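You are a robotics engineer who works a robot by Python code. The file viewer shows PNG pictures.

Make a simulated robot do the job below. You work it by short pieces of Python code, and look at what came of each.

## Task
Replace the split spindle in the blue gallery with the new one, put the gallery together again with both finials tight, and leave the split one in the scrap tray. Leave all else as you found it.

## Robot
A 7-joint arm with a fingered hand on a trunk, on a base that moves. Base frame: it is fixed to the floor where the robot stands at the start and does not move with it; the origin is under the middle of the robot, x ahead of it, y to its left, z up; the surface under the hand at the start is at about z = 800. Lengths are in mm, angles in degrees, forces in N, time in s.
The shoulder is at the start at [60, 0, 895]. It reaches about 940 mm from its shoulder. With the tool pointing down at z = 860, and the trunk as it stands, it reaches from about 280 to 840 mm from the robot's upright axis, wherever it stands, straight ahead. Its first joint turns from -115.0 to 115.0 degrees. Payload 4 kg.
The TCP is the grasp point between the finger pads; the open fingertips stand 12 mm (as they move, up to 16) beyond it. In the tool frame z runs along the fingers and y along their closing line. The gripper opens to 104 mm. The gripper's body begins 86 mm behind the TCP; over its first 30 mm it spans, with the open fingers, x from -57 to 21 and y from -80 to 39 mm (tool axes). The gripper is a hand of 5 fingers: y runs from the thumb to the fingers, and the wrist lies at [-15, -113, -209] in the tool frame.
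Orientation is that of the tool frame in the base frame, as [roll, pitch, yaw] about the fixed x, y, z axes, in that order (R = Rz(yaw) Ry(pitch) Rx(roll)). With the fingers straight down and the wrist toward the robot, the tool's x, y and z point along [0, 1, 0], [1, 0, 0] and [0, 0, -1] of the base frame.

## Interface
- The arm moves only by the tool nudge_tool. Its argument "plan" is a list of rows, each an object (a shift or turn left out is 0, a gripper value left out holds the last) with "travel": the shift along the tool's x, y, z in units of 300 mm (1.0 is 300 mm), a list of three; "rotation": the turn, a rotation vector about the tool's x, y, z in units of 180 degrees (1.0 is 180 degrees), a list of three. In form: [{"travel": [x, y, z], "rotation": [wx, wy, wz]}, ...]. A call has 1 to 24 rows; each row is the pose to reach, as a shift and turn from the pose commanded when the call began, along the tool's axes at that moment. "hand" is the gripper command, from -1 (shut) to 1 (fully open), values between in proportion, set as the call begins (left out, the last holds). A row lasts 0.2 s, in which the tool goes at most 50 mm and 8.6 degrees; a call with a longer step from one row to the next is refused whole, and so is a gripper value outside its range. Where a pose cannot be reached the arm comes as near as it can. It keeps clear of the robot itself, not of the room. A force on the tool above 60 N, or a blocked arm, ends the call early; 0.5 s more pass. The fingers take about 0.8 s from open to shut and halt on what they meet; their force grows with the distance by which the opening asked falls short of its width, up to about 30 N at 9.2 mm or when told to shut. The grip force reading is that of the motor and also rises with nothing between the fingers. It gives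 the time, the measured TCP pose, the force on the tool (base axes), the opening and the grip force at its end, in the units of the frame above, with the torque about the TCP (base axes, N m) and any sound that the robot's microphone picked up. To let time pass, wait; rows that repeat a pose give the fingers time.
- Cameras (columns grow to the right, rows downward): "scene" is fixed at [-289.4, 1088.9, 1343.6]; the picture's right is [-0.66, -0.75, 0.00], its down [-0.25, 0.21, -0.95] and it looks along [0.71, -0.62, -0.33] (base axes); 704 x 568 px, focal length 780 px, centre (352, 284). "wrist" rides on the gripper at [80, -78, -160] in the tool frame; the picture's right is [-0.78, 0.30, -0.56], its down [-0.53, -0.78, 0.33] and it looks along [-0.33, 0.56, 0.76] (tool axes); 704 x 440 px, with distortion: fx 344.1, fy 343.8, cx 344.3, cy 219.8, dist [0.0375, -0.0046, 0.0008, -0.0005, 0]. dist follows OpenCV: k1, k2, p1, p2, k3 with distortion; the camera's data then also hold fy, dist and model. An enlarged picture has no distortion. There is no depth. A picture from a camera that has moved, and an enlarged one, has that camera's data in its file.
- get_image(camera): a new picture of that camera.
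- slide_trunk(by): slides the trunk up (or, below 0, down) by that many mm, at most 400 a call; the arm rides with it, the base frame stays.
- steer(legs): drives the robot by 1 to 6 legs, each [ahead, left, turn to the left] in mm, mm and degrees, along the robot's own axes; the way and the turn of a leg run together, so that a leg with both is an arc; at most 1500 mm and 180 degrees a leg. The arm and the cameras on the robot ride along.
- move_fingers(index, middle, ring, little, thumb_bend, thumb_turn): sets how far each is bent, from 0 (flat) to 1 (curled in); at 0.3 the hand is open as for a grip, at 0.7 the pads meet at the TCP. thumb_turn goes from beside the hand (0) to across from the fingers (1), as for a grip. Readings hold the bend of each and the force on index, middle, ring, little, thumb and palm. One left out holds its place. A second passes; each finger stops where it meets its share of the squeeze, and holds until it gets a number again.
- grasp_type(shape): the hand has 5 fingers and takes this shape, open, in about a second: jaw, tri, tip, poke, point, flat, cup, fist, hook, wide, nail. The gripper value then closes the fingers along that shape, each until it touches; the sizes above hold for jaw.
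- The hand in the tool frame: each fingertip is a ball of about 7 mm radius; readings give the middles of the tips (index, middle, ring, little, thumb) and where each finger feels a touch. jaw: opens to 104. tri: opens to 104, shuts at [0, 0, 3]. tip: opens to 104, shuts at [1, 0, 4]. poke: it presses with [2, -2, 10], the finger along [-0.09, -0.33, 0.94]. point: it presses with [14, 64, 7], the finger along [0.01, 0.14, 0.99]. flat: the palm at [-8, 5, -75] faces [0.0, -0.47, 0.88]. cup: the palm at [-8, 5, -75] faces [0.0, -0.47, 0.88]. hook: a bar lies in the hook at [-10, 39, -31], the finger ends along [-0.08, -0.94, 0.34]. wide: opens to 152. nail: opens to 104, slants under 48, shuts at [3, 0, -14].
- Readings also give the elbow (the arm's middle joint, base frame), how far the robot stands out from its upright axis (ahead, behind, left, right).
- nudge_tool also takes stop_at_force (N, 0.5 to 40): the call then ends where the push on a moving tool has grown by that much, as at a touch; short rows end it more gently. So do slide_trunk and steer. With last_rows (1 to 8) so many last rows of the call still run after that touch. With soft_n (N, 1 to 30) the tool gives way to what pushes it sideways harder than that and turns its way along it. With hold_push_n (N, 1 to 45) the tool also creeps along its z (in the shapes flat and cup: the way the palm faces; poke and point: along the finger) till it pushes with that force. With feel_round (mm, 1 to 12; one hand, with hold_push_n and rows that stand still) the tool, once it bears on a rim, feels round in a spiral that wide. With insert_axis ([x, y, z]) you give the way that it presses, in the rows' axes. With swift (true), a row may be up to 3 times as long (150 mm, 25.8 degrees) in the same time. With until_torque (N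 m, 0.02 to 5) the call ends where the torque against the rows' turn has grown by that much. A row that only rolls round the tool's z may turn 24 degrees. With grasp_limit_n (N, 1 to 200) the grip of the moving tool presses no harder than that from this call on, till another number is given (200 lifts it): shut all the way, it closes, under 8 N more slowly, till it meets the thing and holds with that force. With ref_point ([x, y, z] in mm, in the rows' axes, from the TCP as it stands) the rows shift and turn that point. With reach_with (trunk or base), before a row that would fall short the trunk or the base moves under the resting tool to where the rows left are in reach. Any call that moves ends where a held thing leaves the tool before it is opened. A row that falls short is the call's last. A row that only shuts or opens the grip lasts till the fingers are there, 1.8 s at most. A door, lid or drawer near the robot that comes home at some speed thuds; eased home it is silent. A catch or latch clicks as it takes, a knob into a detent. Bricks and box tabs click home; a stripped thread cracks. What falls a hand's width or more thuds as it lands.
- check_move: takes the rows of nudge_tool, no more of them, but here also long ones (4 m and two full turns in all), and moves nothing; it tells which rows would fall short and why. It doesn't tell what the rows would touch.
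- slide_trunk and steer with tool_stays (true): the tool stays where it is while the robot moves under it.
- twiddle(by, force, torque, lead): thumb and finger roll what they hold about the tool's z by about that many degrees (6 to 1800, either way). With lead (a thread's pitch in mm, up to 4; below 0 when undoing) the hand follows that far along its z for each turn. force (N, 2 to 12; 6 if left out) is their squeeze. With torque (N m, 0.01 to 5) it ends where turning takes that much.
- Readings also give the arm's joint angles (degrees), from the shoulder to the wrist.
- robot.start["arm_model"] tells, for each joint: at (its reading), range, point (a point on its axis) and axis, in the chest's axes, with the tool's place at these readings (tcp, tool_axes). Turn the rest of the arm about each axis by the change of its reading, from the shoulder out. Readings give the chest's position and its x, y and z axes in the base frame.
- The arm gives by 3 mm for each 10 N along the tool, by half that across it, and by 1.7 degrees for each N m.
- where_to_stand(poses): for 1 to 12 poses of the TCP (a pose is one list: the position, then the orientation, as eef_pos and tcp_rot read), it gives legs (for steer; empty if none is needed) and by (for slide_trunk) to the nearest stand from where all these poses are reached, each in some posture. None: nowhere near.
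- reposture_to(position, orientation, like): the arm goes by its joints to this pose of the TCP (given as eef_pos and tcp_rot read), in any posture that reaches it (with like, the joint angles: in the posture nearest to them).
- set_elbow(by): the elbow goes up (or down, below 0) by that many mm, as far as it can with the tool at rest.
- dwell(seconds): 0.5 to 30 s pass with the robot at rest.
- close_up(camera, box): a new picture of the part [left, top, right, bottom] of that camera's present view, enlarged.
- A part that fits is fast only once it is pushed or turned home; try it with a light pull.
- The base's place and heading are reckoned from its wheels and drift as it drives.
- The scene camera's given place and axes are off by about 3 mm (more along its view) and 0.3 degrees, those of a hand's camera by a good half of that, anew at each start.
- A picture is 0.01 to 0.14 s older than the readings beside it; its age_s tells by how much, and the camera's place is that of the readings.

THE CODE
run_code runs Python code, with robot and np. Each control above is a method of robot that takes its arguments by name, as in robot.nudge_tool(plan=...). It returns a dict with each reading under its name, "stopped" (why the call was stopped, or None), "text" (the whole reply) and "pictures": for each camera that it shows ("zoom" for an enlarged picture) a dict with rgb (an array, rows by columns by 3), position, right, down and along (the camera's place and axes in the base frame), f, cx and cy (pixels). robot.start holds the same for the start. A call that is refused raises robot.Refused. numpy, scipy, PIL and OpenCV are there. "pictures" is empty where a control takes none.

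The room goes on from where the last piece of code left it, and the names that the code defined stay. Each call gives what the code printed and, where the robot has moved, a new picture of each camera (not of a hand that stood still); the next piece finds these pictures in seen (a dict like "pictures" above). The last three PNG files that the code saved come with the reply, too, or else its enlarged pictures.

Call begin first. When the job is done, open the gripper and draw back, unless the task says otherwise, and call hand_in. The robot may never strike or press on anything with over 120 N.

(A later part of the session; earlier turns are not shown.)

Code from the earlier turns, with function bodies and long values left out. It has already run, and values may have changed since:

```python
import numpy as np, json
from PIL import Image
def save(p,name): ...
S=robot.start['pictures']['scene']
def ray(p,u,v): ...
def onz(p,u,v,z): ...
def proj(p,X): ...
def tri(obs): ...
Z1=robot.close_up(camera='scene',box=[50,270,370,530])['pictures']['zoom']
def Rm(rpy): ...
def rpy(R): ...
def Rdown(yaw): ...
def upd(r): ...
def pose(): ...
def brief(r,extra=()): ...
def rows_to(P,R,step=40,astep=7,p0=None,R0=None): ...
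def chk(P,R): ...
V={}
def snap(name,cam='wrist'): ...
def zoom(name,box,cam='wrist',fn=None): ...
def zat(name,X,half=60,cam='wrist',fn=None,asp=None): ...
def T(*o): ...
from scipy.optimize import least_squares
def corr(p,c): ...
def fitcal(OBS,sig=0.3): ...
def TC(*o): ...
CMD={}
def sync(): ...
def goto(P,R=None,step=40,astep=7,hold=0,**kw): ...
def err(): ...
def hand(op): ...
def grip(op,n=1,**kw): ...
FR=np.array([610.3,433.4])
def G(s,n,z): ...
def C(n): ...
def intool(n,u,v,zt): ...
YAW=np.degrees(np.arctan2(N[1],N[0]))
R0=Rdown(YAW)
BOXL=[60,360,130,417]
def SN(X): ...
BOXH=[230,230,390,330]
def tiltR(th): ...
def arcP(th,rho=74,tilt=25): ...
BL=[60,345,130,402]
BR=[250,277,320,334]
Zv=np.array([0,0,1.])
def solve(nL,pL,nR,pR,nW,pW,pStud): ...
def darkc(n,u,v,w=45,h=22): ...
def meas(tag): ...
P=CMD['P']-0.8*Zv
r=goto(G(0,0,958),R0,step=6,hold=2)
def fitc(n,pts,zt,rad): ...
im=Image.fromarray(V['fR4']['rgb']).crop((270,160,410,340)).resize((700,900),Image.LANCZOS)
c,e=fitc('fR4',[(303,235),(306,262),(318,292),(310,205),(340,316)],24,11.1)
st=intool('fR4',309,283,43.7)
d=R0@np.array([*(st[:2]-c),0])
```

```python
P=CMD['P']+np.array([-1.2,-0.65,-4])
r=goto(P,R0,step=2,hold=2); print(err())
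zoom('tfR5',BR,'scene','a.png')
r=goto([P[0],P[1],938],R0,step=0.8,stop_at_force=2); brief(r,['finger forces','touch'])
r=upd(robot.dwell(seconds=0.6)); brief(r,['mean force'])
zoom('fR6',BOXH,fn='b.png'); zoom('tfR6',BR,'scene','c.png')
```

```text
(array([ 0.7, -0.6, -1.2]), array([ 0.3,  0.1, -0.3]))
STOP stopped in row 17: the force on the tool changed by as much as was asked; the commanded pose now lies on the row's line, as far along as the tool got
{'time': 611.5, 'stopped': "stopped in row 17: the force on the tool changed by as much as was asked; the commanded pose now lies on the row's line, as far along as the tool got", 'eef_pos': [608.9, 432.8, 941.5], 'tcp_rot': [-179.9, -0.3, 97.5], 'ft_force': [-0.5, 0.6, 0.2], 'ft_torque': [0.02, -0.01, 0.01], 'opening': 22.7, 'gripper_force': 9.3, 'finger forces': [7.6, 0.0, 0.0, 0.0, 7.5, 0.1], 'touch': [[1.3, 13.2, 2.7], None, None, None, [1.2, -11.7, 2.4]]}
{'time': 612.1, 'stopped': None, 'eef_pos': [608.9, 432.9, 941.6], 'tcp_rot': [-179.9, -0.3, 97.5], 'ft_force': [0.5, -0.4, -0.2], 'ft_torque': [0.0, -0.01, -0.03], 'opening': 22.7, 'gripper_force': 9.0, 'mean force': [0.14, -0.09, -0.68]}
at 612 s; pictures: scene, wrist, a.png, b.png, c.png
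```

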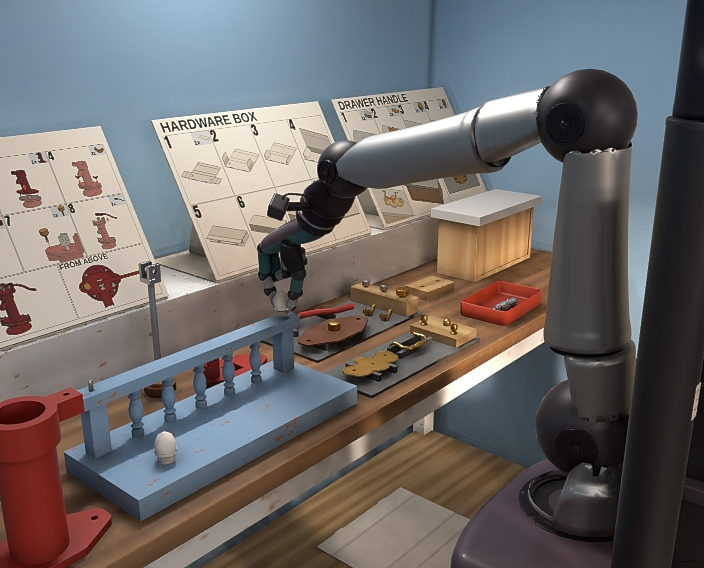

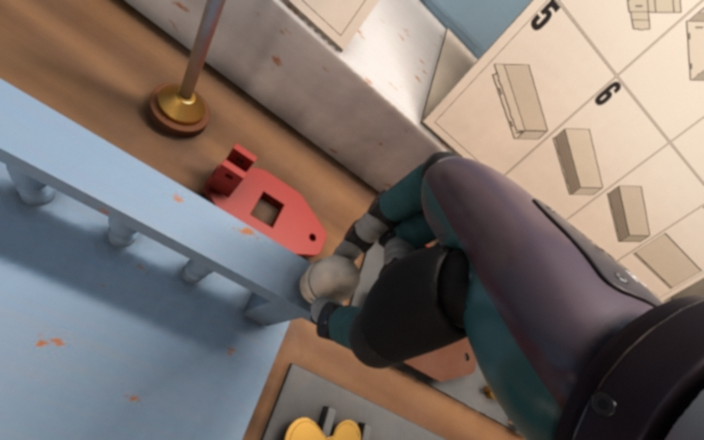

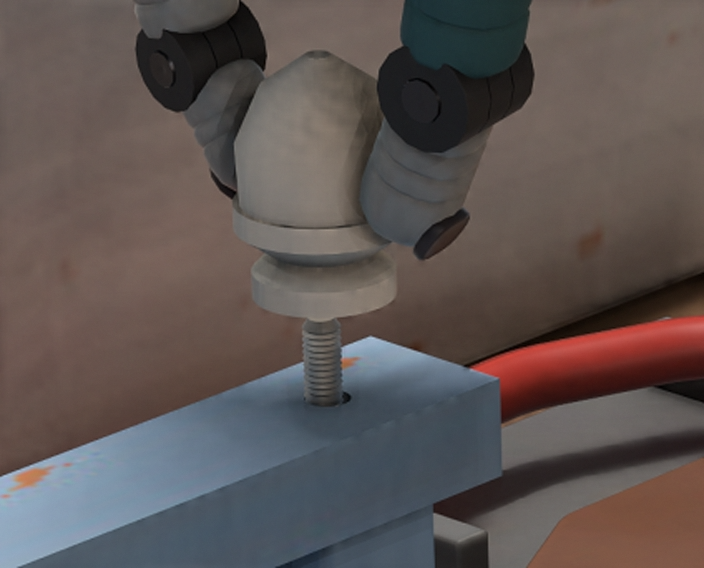

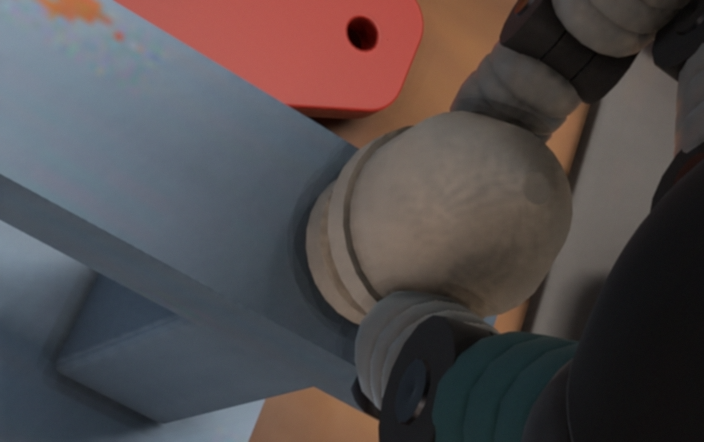

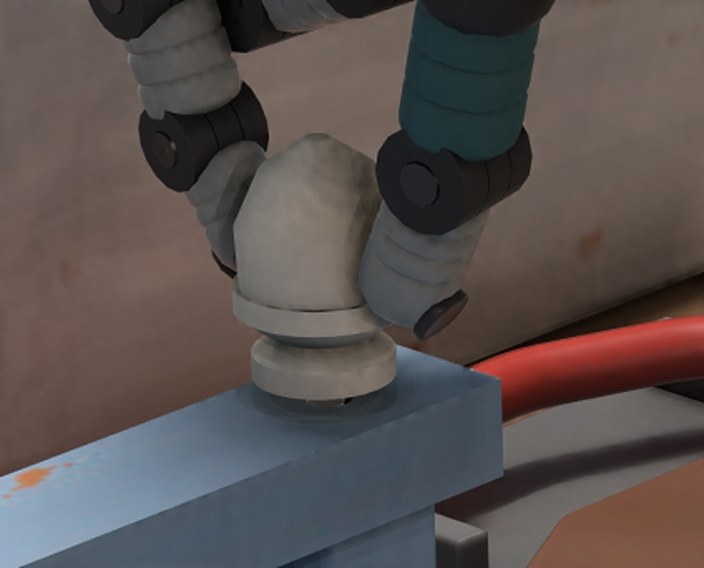

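```python
PR_=CMD['P'].copy()
rows=[{'travel':[0,0,0],'rotation':[0,0,(i+1)*5/180]} for i in range(14)]
r=upd(robot.nudge_tool(plan=rows,hold_push_n=2,until_torque=0.15)); brief(r,['finger forces','joint angles']); sync()
zoom('tfR7',BR,'scene','a.png')
r=grip(32,3)
r=goto([PR_[0],PR_[1],941.3],Rdown(65),hold=1); print(err(),r['joint angles'])
zoom('fR8',BOXH,fn='b.png')
r=upd(robot.twiddle(by=720,force=6,lead=1.0,torque=0.12)); print(r['text'])
zoom('tfR8',BR,'scene','c.png')
```

```text
{'time': 615.6, 'stopped': None, 'eef_pos': [609.0, 433.1, 939.9], 'tcp_rot': [-179.6, -0.1, 27.7], 'ft_force': [-1.1, 1.8, 3.1], 'ft_torque': [0.02, -0.01, 0.03], 'opening': 22.3, 'gripper_force': 8.7, 'finger forces': [6.7, 0.0, 0.1, 0.0, 9.0, 0.0], 'joint angles': [-28.8, 17.9, -20.5, 86.1, -31.3, 73.5, 89.9]}
(array([ 0.3, -0.9, -0.7]), array([-0.4, -0.1, -0.1])) [9.2, 16.7, -5.7, 86.5, 39.2, 67.5, -82.2]
time: 658.7
eef_pos: [608.0, 433.6, 937.8]
tcp_rot: [-179.7, 0.2, 154.9]
ft_force: [0.7, -0.2, 0.3]
mean force: [0.5, 0.17, 0.06]
ft_torque: [-0.01, -0.01, 0.01]
opening: 31.2
gripper_force: 0.2
shape: tip
bend: [0.58, 0.96, 0.97, 0.99, 0.62, 1.0]
finger forces: [0.1, 0.0, 0.0, 0.1, 0.0, 0.1]
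fingertips: [[6.7, 22.8, 4.1], [-7.9, -3.1, -50.9], [-24.9, -6.4, -59.0], [-36.7, -6.9, -64.8], [-5.9, -19.3, 2.9]]
joint angles: [9.2, 16.6, -5.7, 87.0, 39.3, 67.1, -82.3]
elbow: [233.2, 357.4, 1229.2]
trunk travel left (down, up): [-475.0, 515.0]
robot x, y, heading: [76.3, 343.1, 9.8]
stands out: [606.0, 276.0, 276.0, 276.0]
chest position: [74.1, 343.3, 894.9]
chest axes: [[0.9853, 0.1708, -0.0013], [-0.1708, 0.9853, -0.0004], [0.0012, 0.0006, 1.0]]
fingers rolled: 721.0
strokes: 17
at 659 s; pictures: scene, wrist, a.png, b.png, c.png
```

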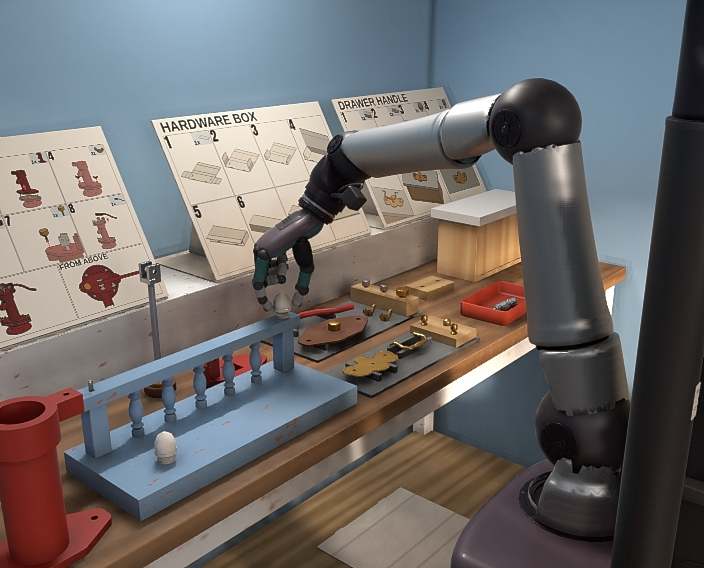

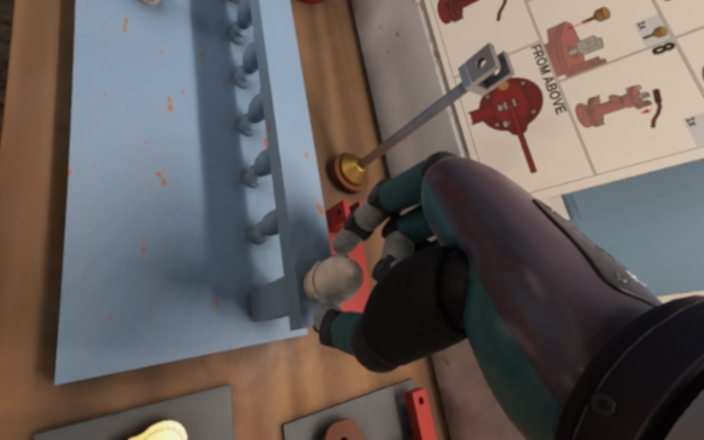

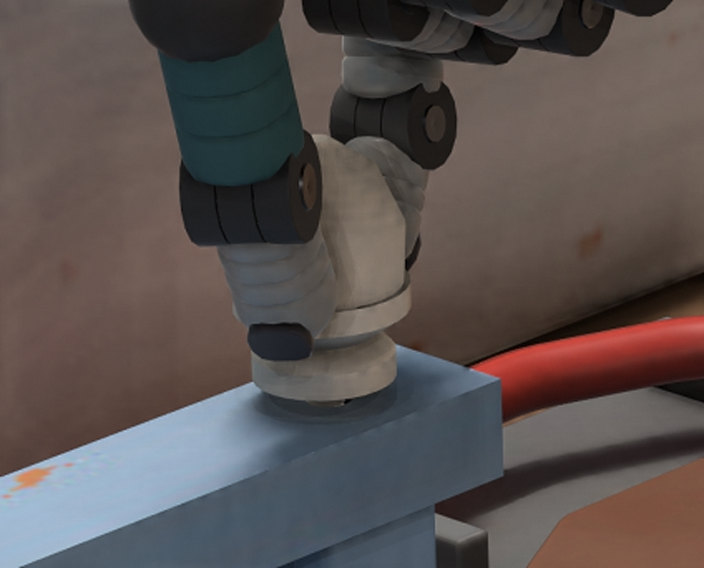

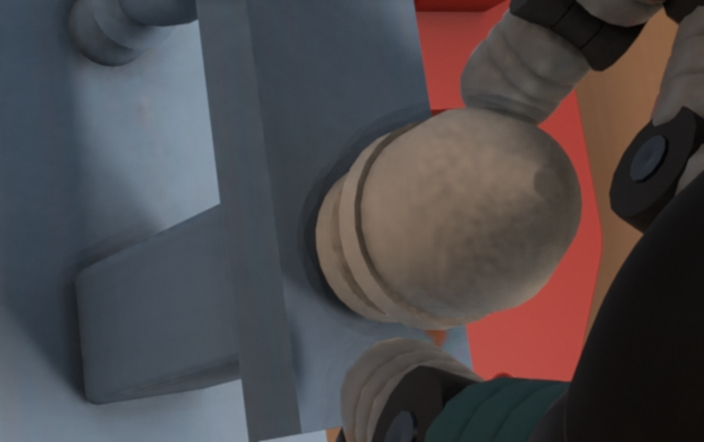

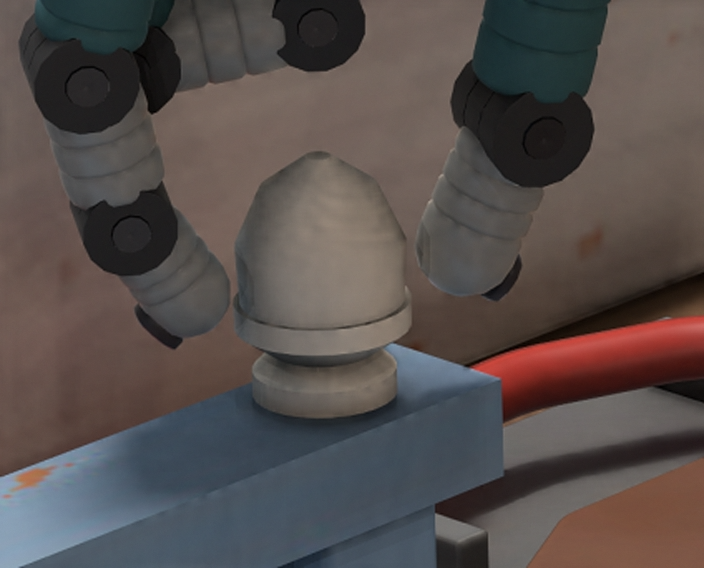

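```python
r=upd(robot.twiddle(by=720,force=8,lead=1.0,torque=0.12)); print(r['text'])
zoom('tfR9',BR,'scene','a.png'); zoom('fR9',BOXH,fn='b.png')
zat('cmp',[613.3,439.3,925],50,cam='scene')
```

```text
time: 745.6
eef_pos: [607.5, 431.9, 936.8]
tcp_rot: [-179.8, 0.0, 175.2]
ft_force: [-0.4, -0.8, -0.1]
ft_torque: [-0.04, -0.03, -0.01]
opening: 41.7
gripper_force: 0.1
shape: tip
bend: [0.54, 0.93, 0.95, 0.96, 0.54, 1.0]
finger forces: [0.1, 0.0, 0.0, 0.1, 0.0, 0.0]
fingertips: [[0.1, 27.8, 4.3], [-9.1, -4.5, -48.2], [-25.2, -6.9, -56.4], [-35.7, -7.6, -63.0], [0.0, -28.7, 2.9]]
joint angles: [14.4, 23.2, 0.5, 78.5, 37.3, 80.1, -96.5]
elbow: [269.4, 343.1, 1216.8]
trunk travel left (down, up): [-475.0, 515.0]
robot x, y, heading: [76.3, 343.1, 9.8]
stands out: [608.0, 276.0, 276.0, 276.0]
chest position: [74.2, 343.2, 894.9]
chest axes: [[0.9853, 0.1709, -0.0014], [-0.1709, 0.9853, -0.0004], [0.0014, 0.0006, 1.0]]
fingers rolled: 714.0
strokes: 18
stopped: it turns too hard, or the strokes slip, at about 0.05 N m
at 746 s; pictures: scene, wrist, a.png, b.png
```

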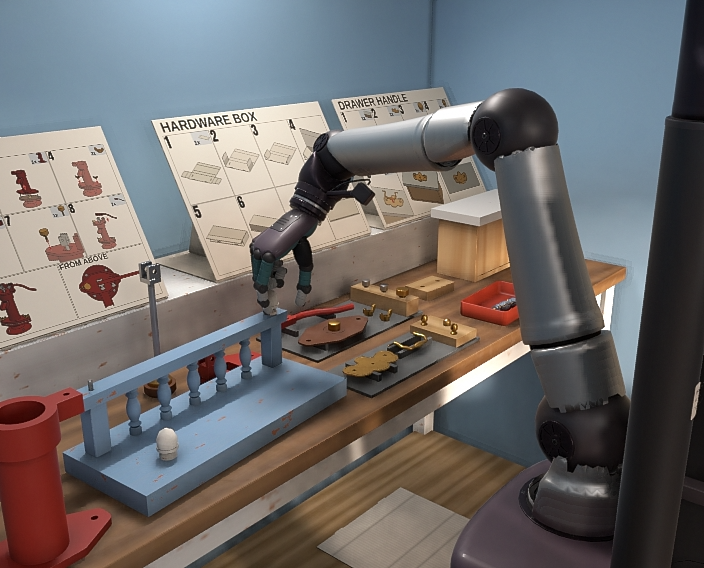

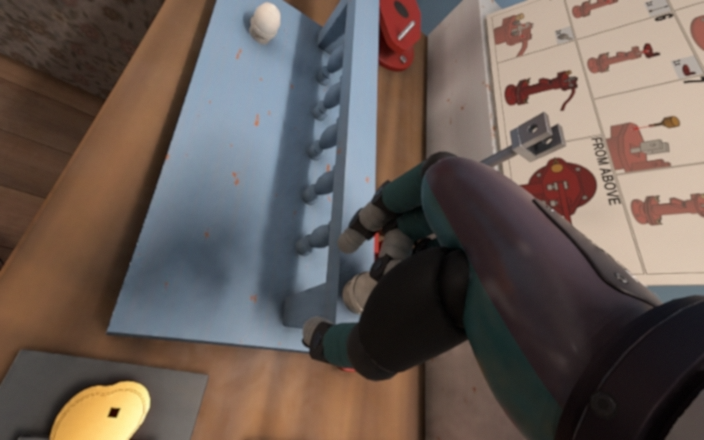

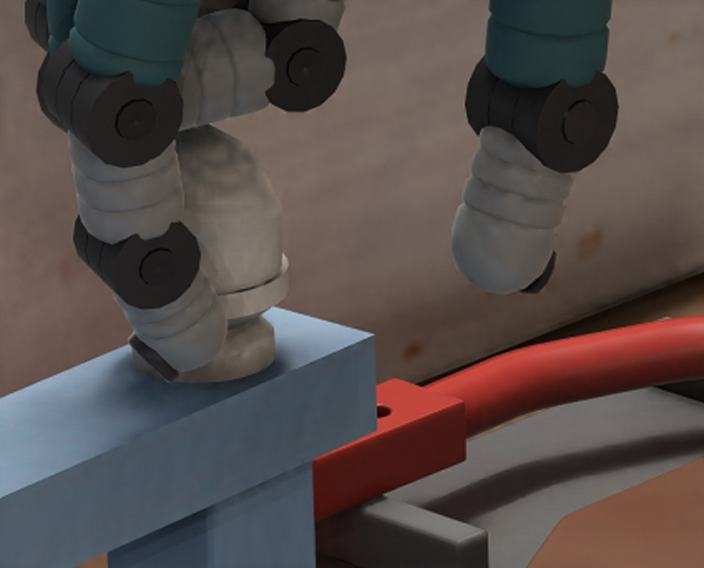

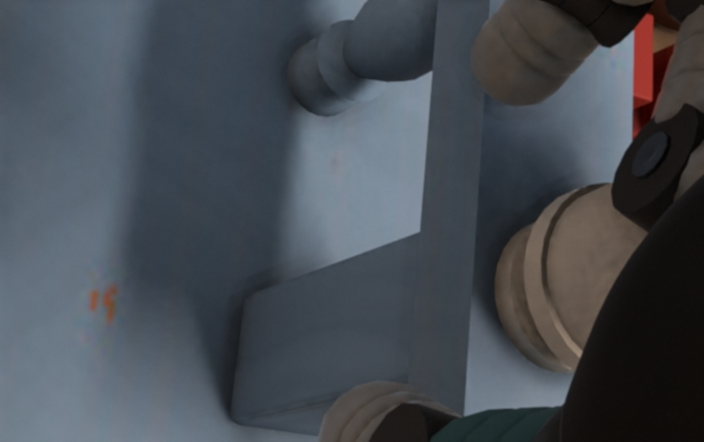

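```python
sync()
r=goto(CMD['P']+45*Zv,step=5,stop_at_force=3); brief(r)
r=goto(G(100,-30,1010),R0,step=20,hold=1)
snap('m1'); save(V['m1'],'c.png')
Z3=zoom('m_s',[50,270,370,530],'scene','a.png')
a=np.asarray(Z1['rgb']).astype(float); b=np.asarray(Z3['rgb']).astype(float)
Image.fromarray(((a+b)/2).astype(np.uint8)).save('b.png')
```

```text
{'time': 748.0, 'stopped': None, 'eef_pos': [608.8, 431.8, 981.1], 'tcp_rot': [-179.9, 0.2, 175.2], 'ft_force': [0.4, 0.6, -0.2], 'ft_torque': [-0.03, -0.03, 0.0], 'opening': 41.7, 'gripper_force': 0.2}
at 751 s; pictures: scene, wrist, c.png, a.png, b.png
```

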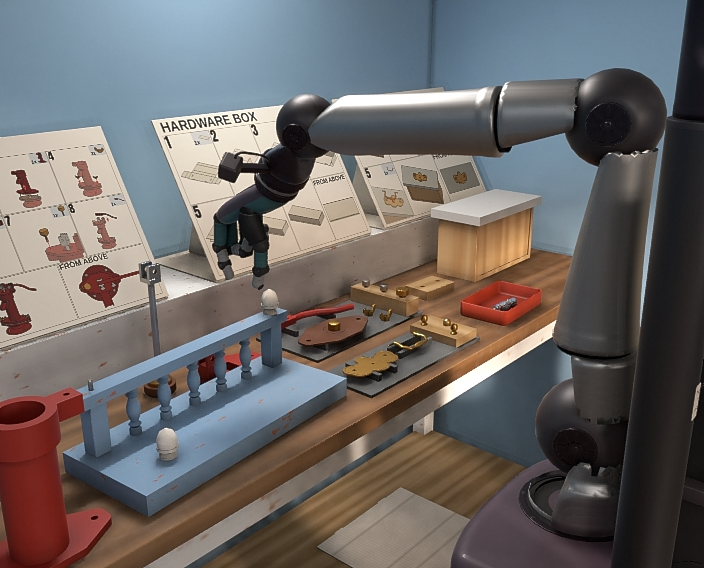

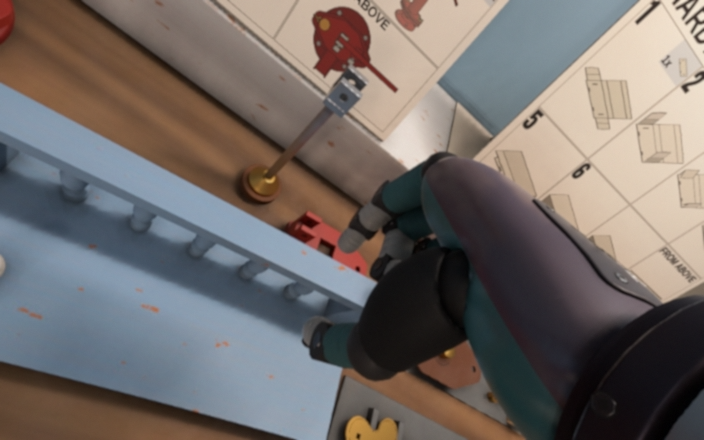

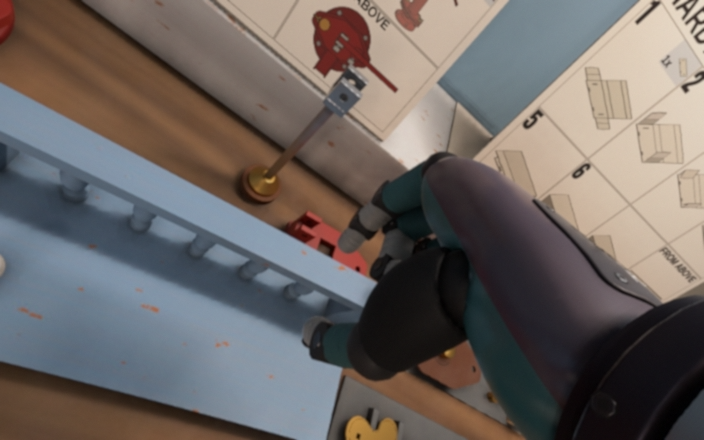

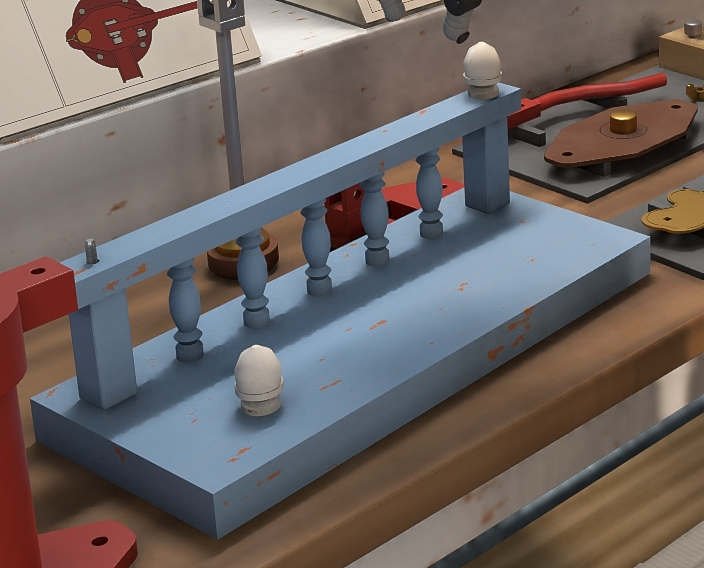

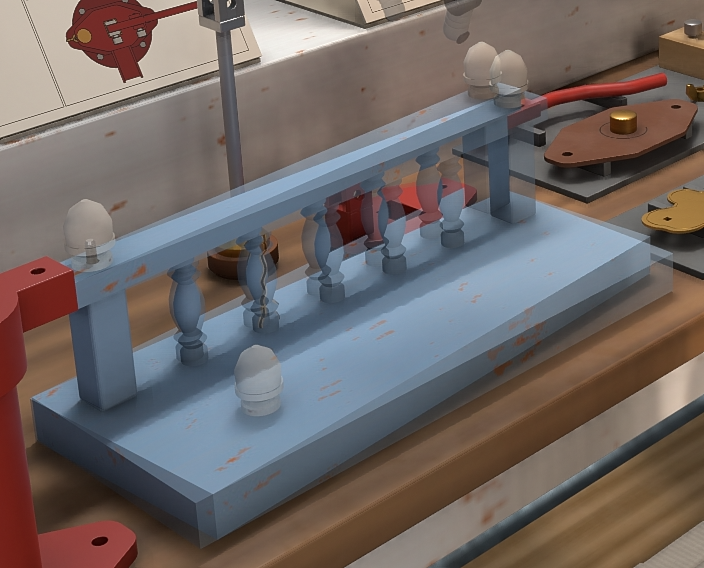

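```python
r=grip(104,3)
r=goto([600.6,409.3,1001],Rdown(-30),step=20,hold=2)
snap('m2')
Image.fromarray(np.vstack([V['g4']['rgb'],V['m2']['rgb']]).astype(np.uint8)).save('a.png')
zat('m2z',[637,437,925],80,fn='b.png')
zoom('m2s',BR,'scene','c.png')
```

```text
at 755 s; pictures: scene, wrist, a.png, b.png, c.png
```

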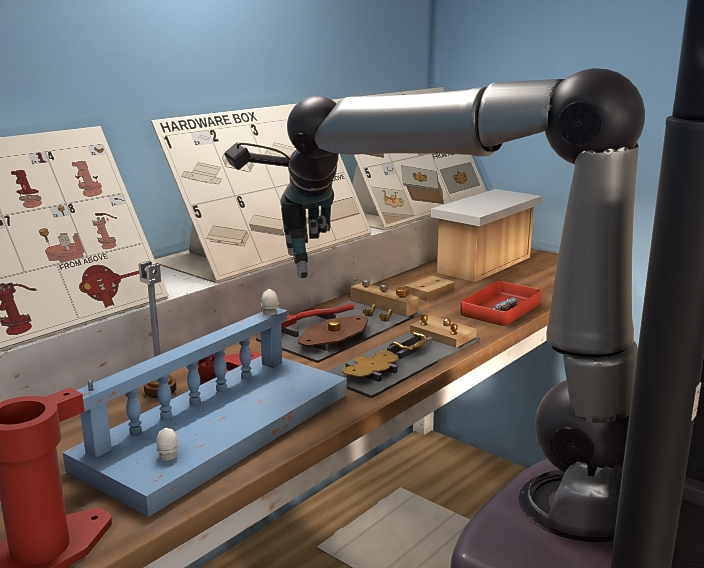

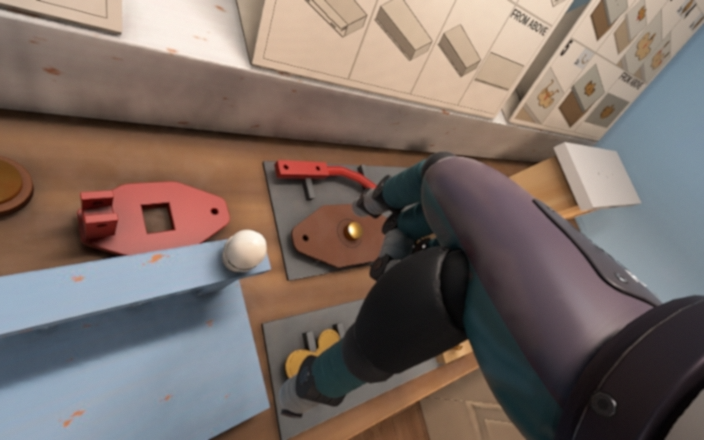

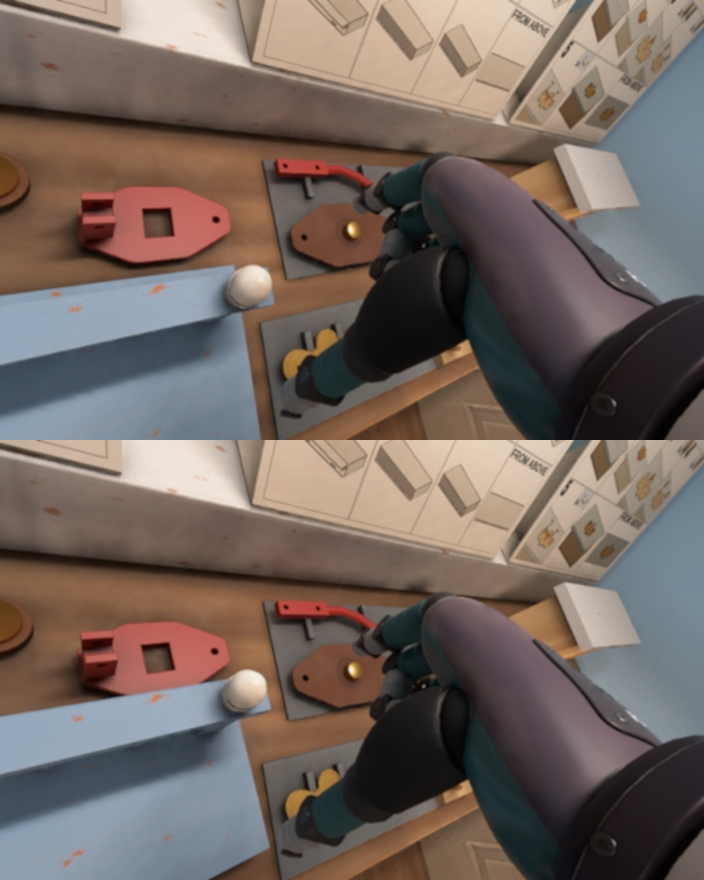

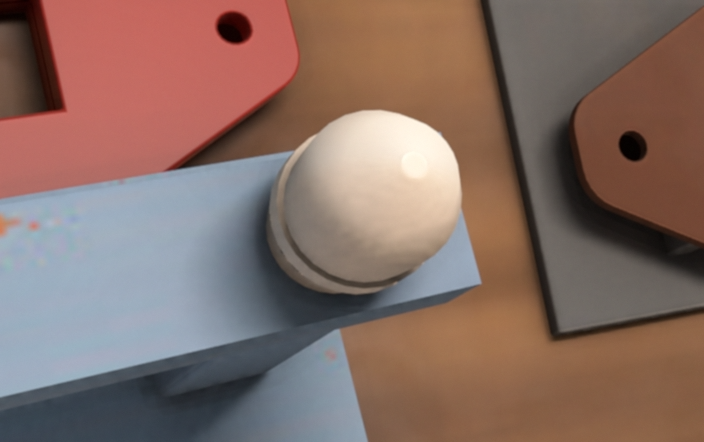

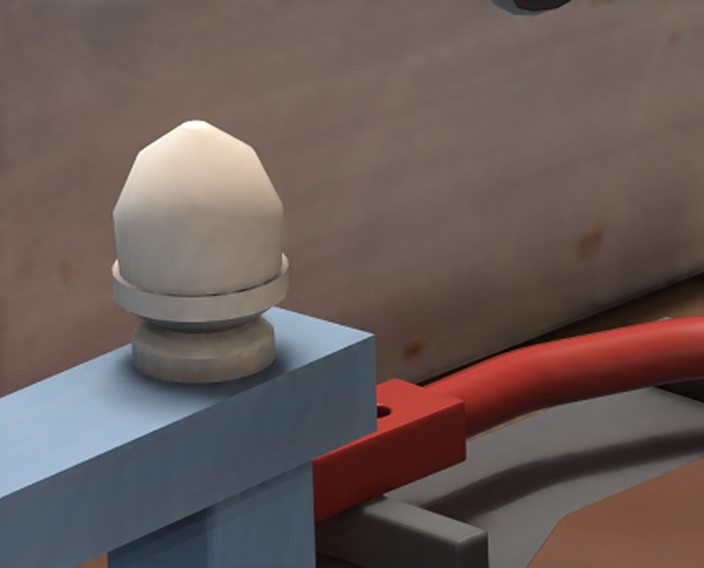

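```python
FR2=onz(C('m2z'),414,164,952)[:2]+(FR-onz(C('g4z'),534,148,952)[:2]); print('right finial',FR2,SN([*FR2,0]))
zoom('m3L',BOXL,'scene','a.png')
r=goto(G(200,-60,1010),R0,step=30,hand=hand(38))
r=goto(G(272,-73,985),R0,step=25,hold=1)
zat('fL1',G(272,-73,850),70,fn='b.png')
zat('fL1s',G(325,0,920),70,fn='c.png')
```

```text
right finial [637.4 436.4] [-0.7 27.3  0. ]
at 759 s; pictures: scene, wrist, a.png, b.png, c.png
```

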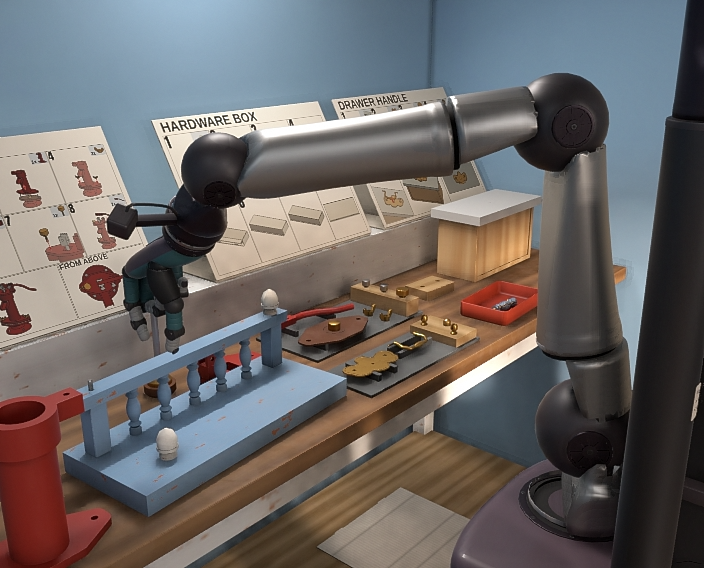

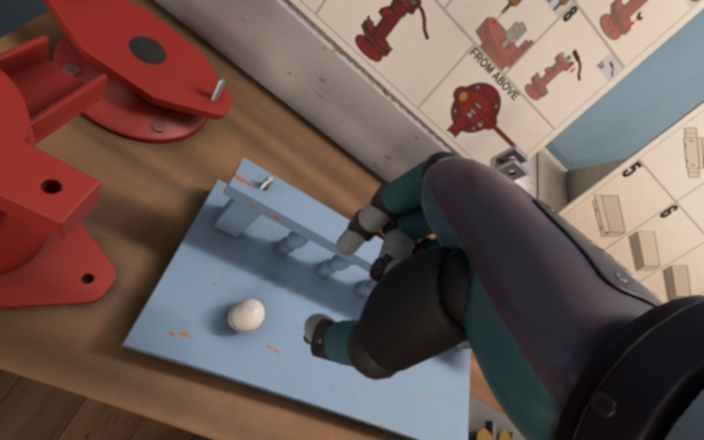

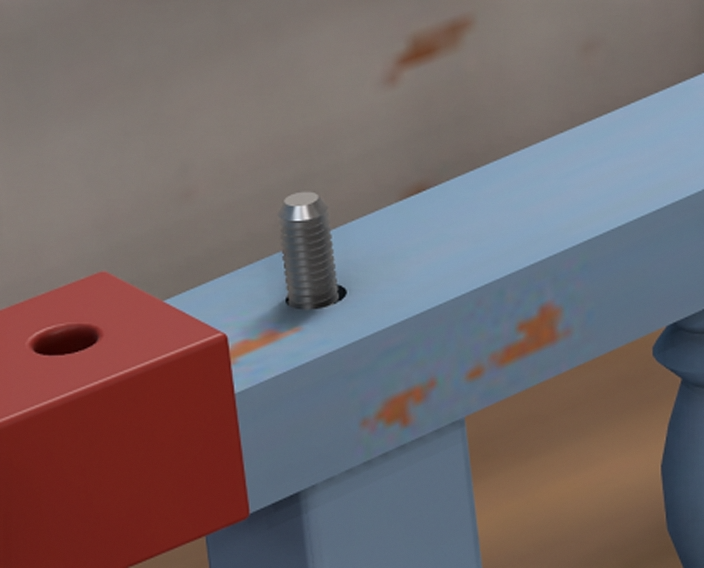

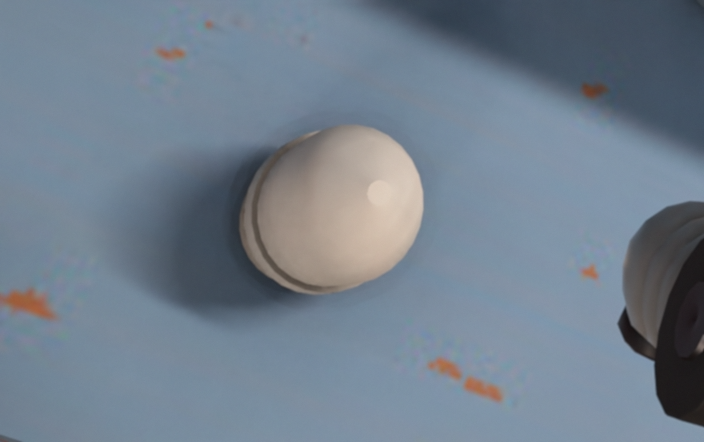

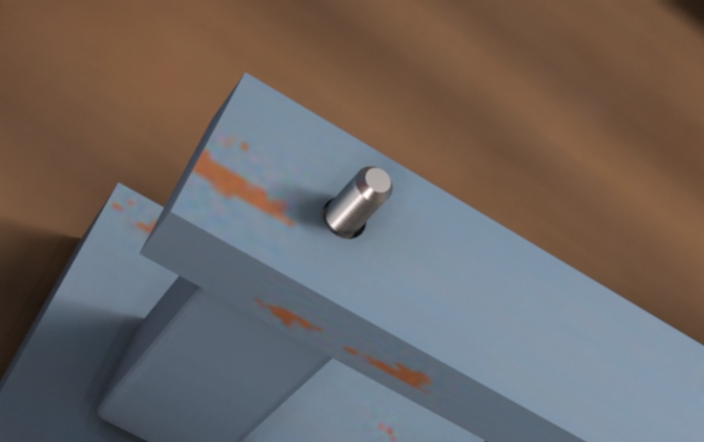

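```python
XF=onz(C('fL1'),379,192,867); XS=onz(C('fL1s'),377,180,926.8); print(SN(XF),SN(XS),XS)
RG=Rdown(YAW+4.5)
r=goto([XF[0],XF[1],885],R0,step=12,hold=2); print(err())
zoom('fL2',BOXH,fn='a.png')
```

```text
[273.9 -71.9 867. ] [325.    3.9 926.8] [569.9 755.9 926.8]
(array([ 1.9, -1.4, -0.7]), array([-0.1,  0.4, -0.3]))
at 761 s; pictures: scene, wrist, a.png
```

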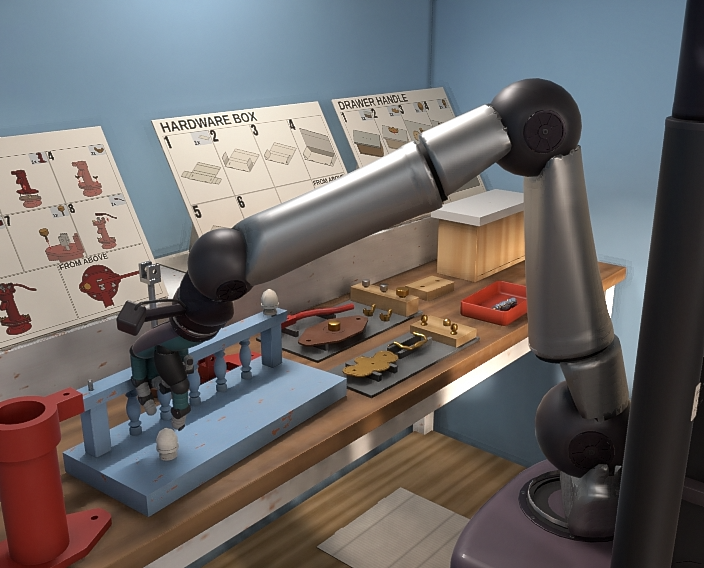

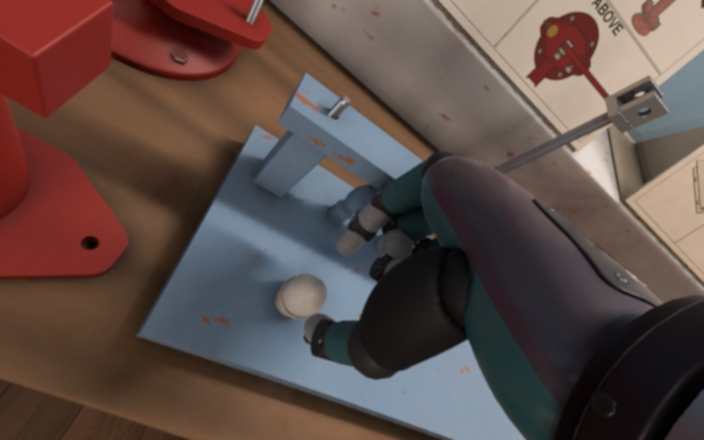

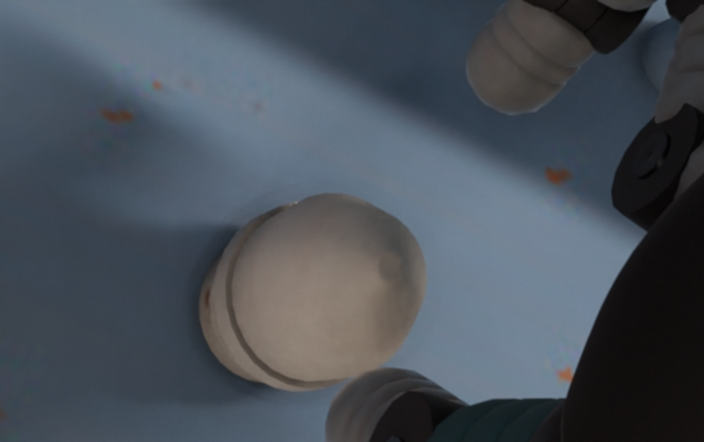

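```python
d=intool('fL2',390,267,884.3-867)-intool('h1',385,200,17); d[2]=0; print(d)
P=CMD['P']+R0@d; P[2]=851.5
r=goto([P[0],P[1],875],R0,step=5)
r=goto(P,R0,step=6,hold=2); print(err())
zoom('fL3',BOXH,fn='a.png')
```

```text
[-1.  -2.2  0. ]
(array([ 2.1, -0.4, -1.4]), array([-0.1,  0.4, -0.2]))
at 764 s; pictures: scene, wrist, a.png
```

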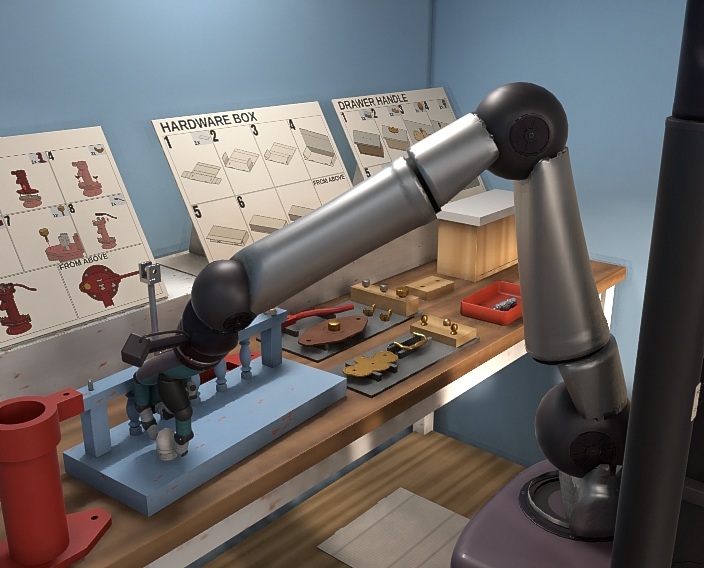

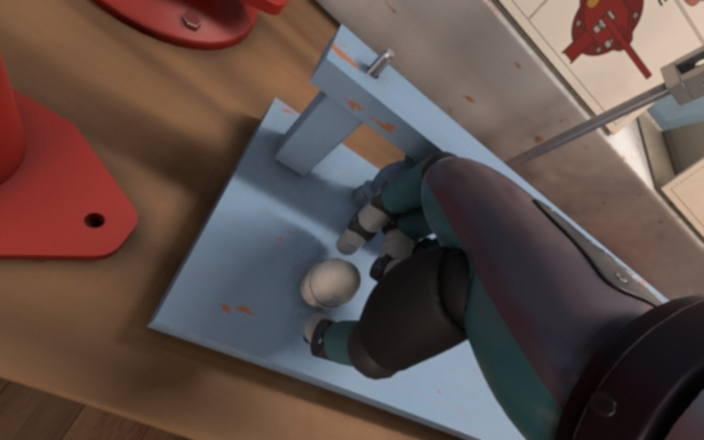

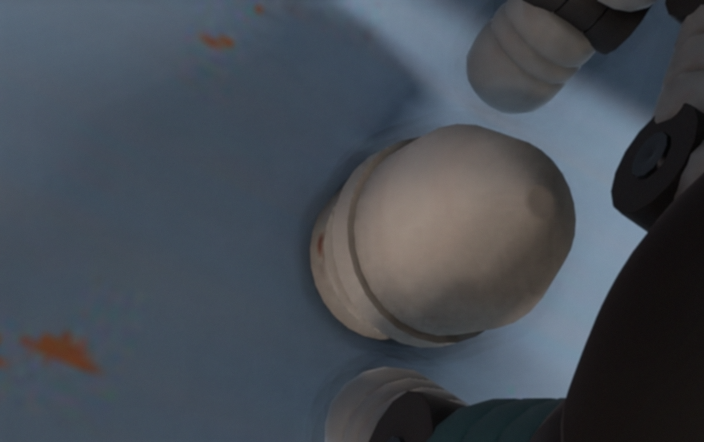

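```python
print(intool('fL3',540,201,-16.5))
r=grip(0,3,grasp_limit_n=9); brief(r,['fingertips','finger forces','touch','mean force'])
P=CMD['P'].copy()
r=goto(P+20*Zv,R0,step=4); brief(r,['finger forces'])
r=goto([P[0],P[1],985],R0,step=15)
r=goto([568,755.5,985],R0,step=15)
r=goto([568,755.5,958],R0,step=6,hold=2); brief(r,['finger forces']); print(err())
zoom('fL4',BOXH,fn='a.png'); zoom('tfL4',BL,'scene','b.png')
```

```text
[ -1.    0.5 -16.5]
{'time': 766.0, 'stopped': None, 'eef_pos': [502.1, 693.2, 850.1], 'tcp_rot': [-179.7, 0.0, 97.6], 'ft_force': [0.9, 0.2, -1.0], 'ft_torque': [0.03, 0.03, -0.02], 'opening': 20.8, 'gripper_force': 8.5, 'fingertips': [[0.0, 18.1, 3.2], [-9.0, -2.5, -57.0], [-25.2, -6.8, -64.4], [-36.0, -7.4, -69.1], [-0.2, -17.2, 2.7]], 'finger forces': [7.9, 0.0, 0.1, 0.1, 8.0, 0.0], 'touch': [[0.1, 14.5, 3.6], None, None, None, [-0.3, -11.1, 3.3]], 'mean force': [-0.21, 0.05, 0.01]}
{'time': 767.6, 'stopped': None, 'eef_pos': [500.8, 693.0, 871.4], 'tcp_rot': [-179.7, 0.0, 97.5], 'ft_force': [-0.6, -0.1, 0.1], 'ft_torque': [-0.03, 0.01, 0.0], 'opening': 20.8, 'gripper_force': 9.3, 'finger forces': [8.0, 0.0, 0.1, 0.0, 8.0, 0.0]}
{'time': 773.2, 'stopped': None, 'eef_pos': [570.6, 756.4, 957.1], 'tcp_rot': [-179.7, 0.0, 97.6], 'ft_force': [0.3, 0.8, 0.1], 'ft_torque': [-0.01, -0.01, -0.01], 'opening': 21.9, 'gripper_force': 9.3, 'finger forces': [8.0, 0.0, 0.1, 0.0, 8.2, 0.0]}
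(array([ 2.6,  0.9, -0.9]), array([-0. ,  0.3, -0.2]))
at 773 s; pictures: scene, wrist, a.png, b.png
```

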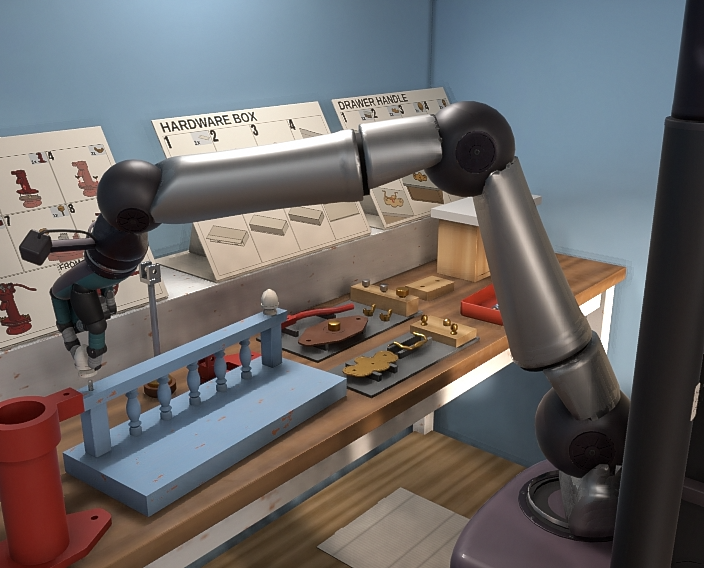

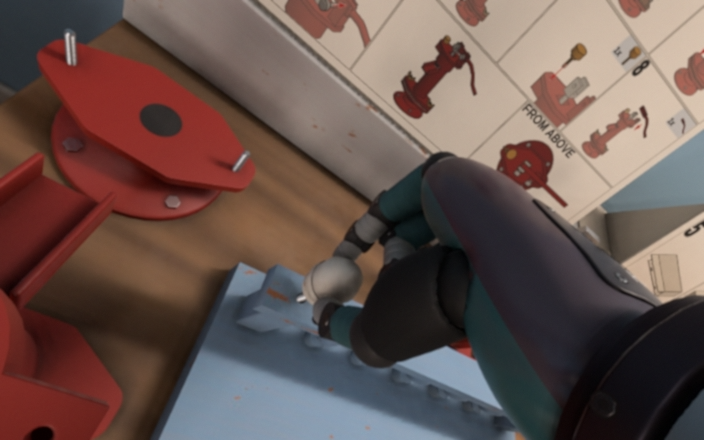

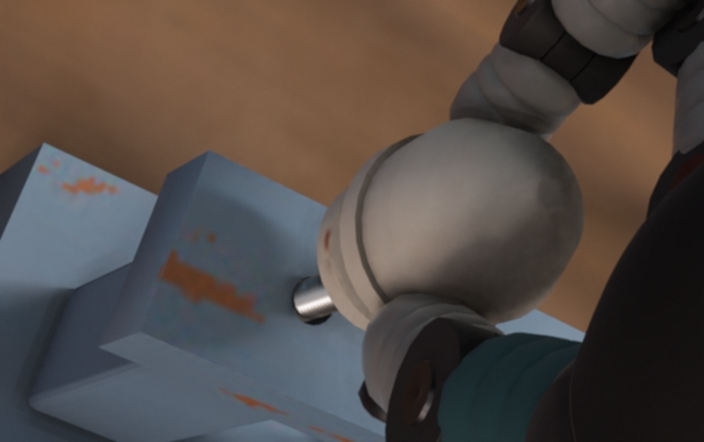

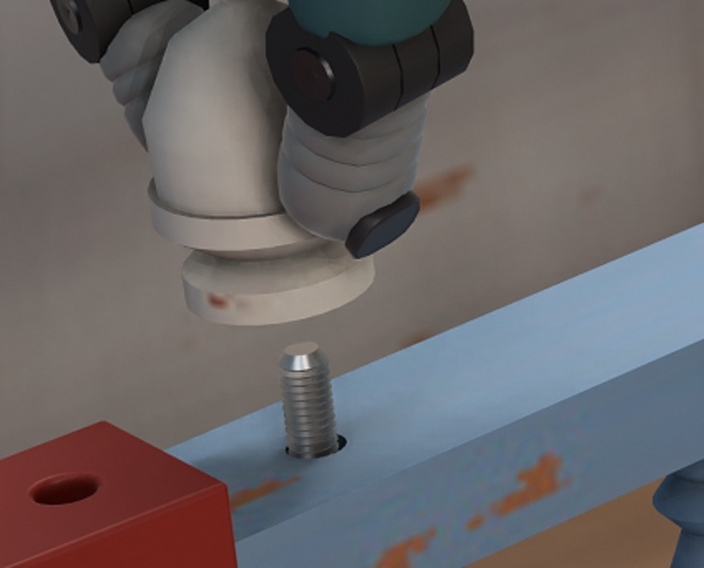

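```python
r=upd(robot.dwell(seconds=0.5)); brief(r,['finger forces']); print(err())
c,e=fitc('fL4',[(318,250),(322,280),(335,305),(325,215),(355,326)],22.8,11.1); print(c,e)
st=intool('fL4',312,298,43.6); print(st)
d=R0@np.array([*(st[:2]-c),0]); print(d,d@S['right'], d@np.array([-0.36,-0.93,0]))
zoom('fL5',BOXH,fn='a.png'); zoom('tfL5',BL,'scene','b.png')
```

```text
{'time': 773.7, 'stopped': None, 'eef_pos': [570.6, 756.5, 957.0], 'tcp_rot': [-179.6, 0.0, 97.6], 'ft_force': [0.2, -0.2, 0.1], 'ft_torque': [-0.02, -0.03, -0.03], 'opening': 21.9, 'gripper_force': 8.9, 'finger forces': [8.1, 0.0, 0.1, 0.0, 8.1, 0.0]}
(array([ 2.6,  1. , -1. ]), array([-0.1,  0.4, -0.2]))
[-3.   0.9] [-0.1  0.  -0.1  0.1  0.1]
[-2.9 -1.8 43.6]
[-2.7 -0.3 -0. ] 2.003846924603383 1.2426601389060643
at 774 s; pictures: scene, wrist, a.png, b.png
```

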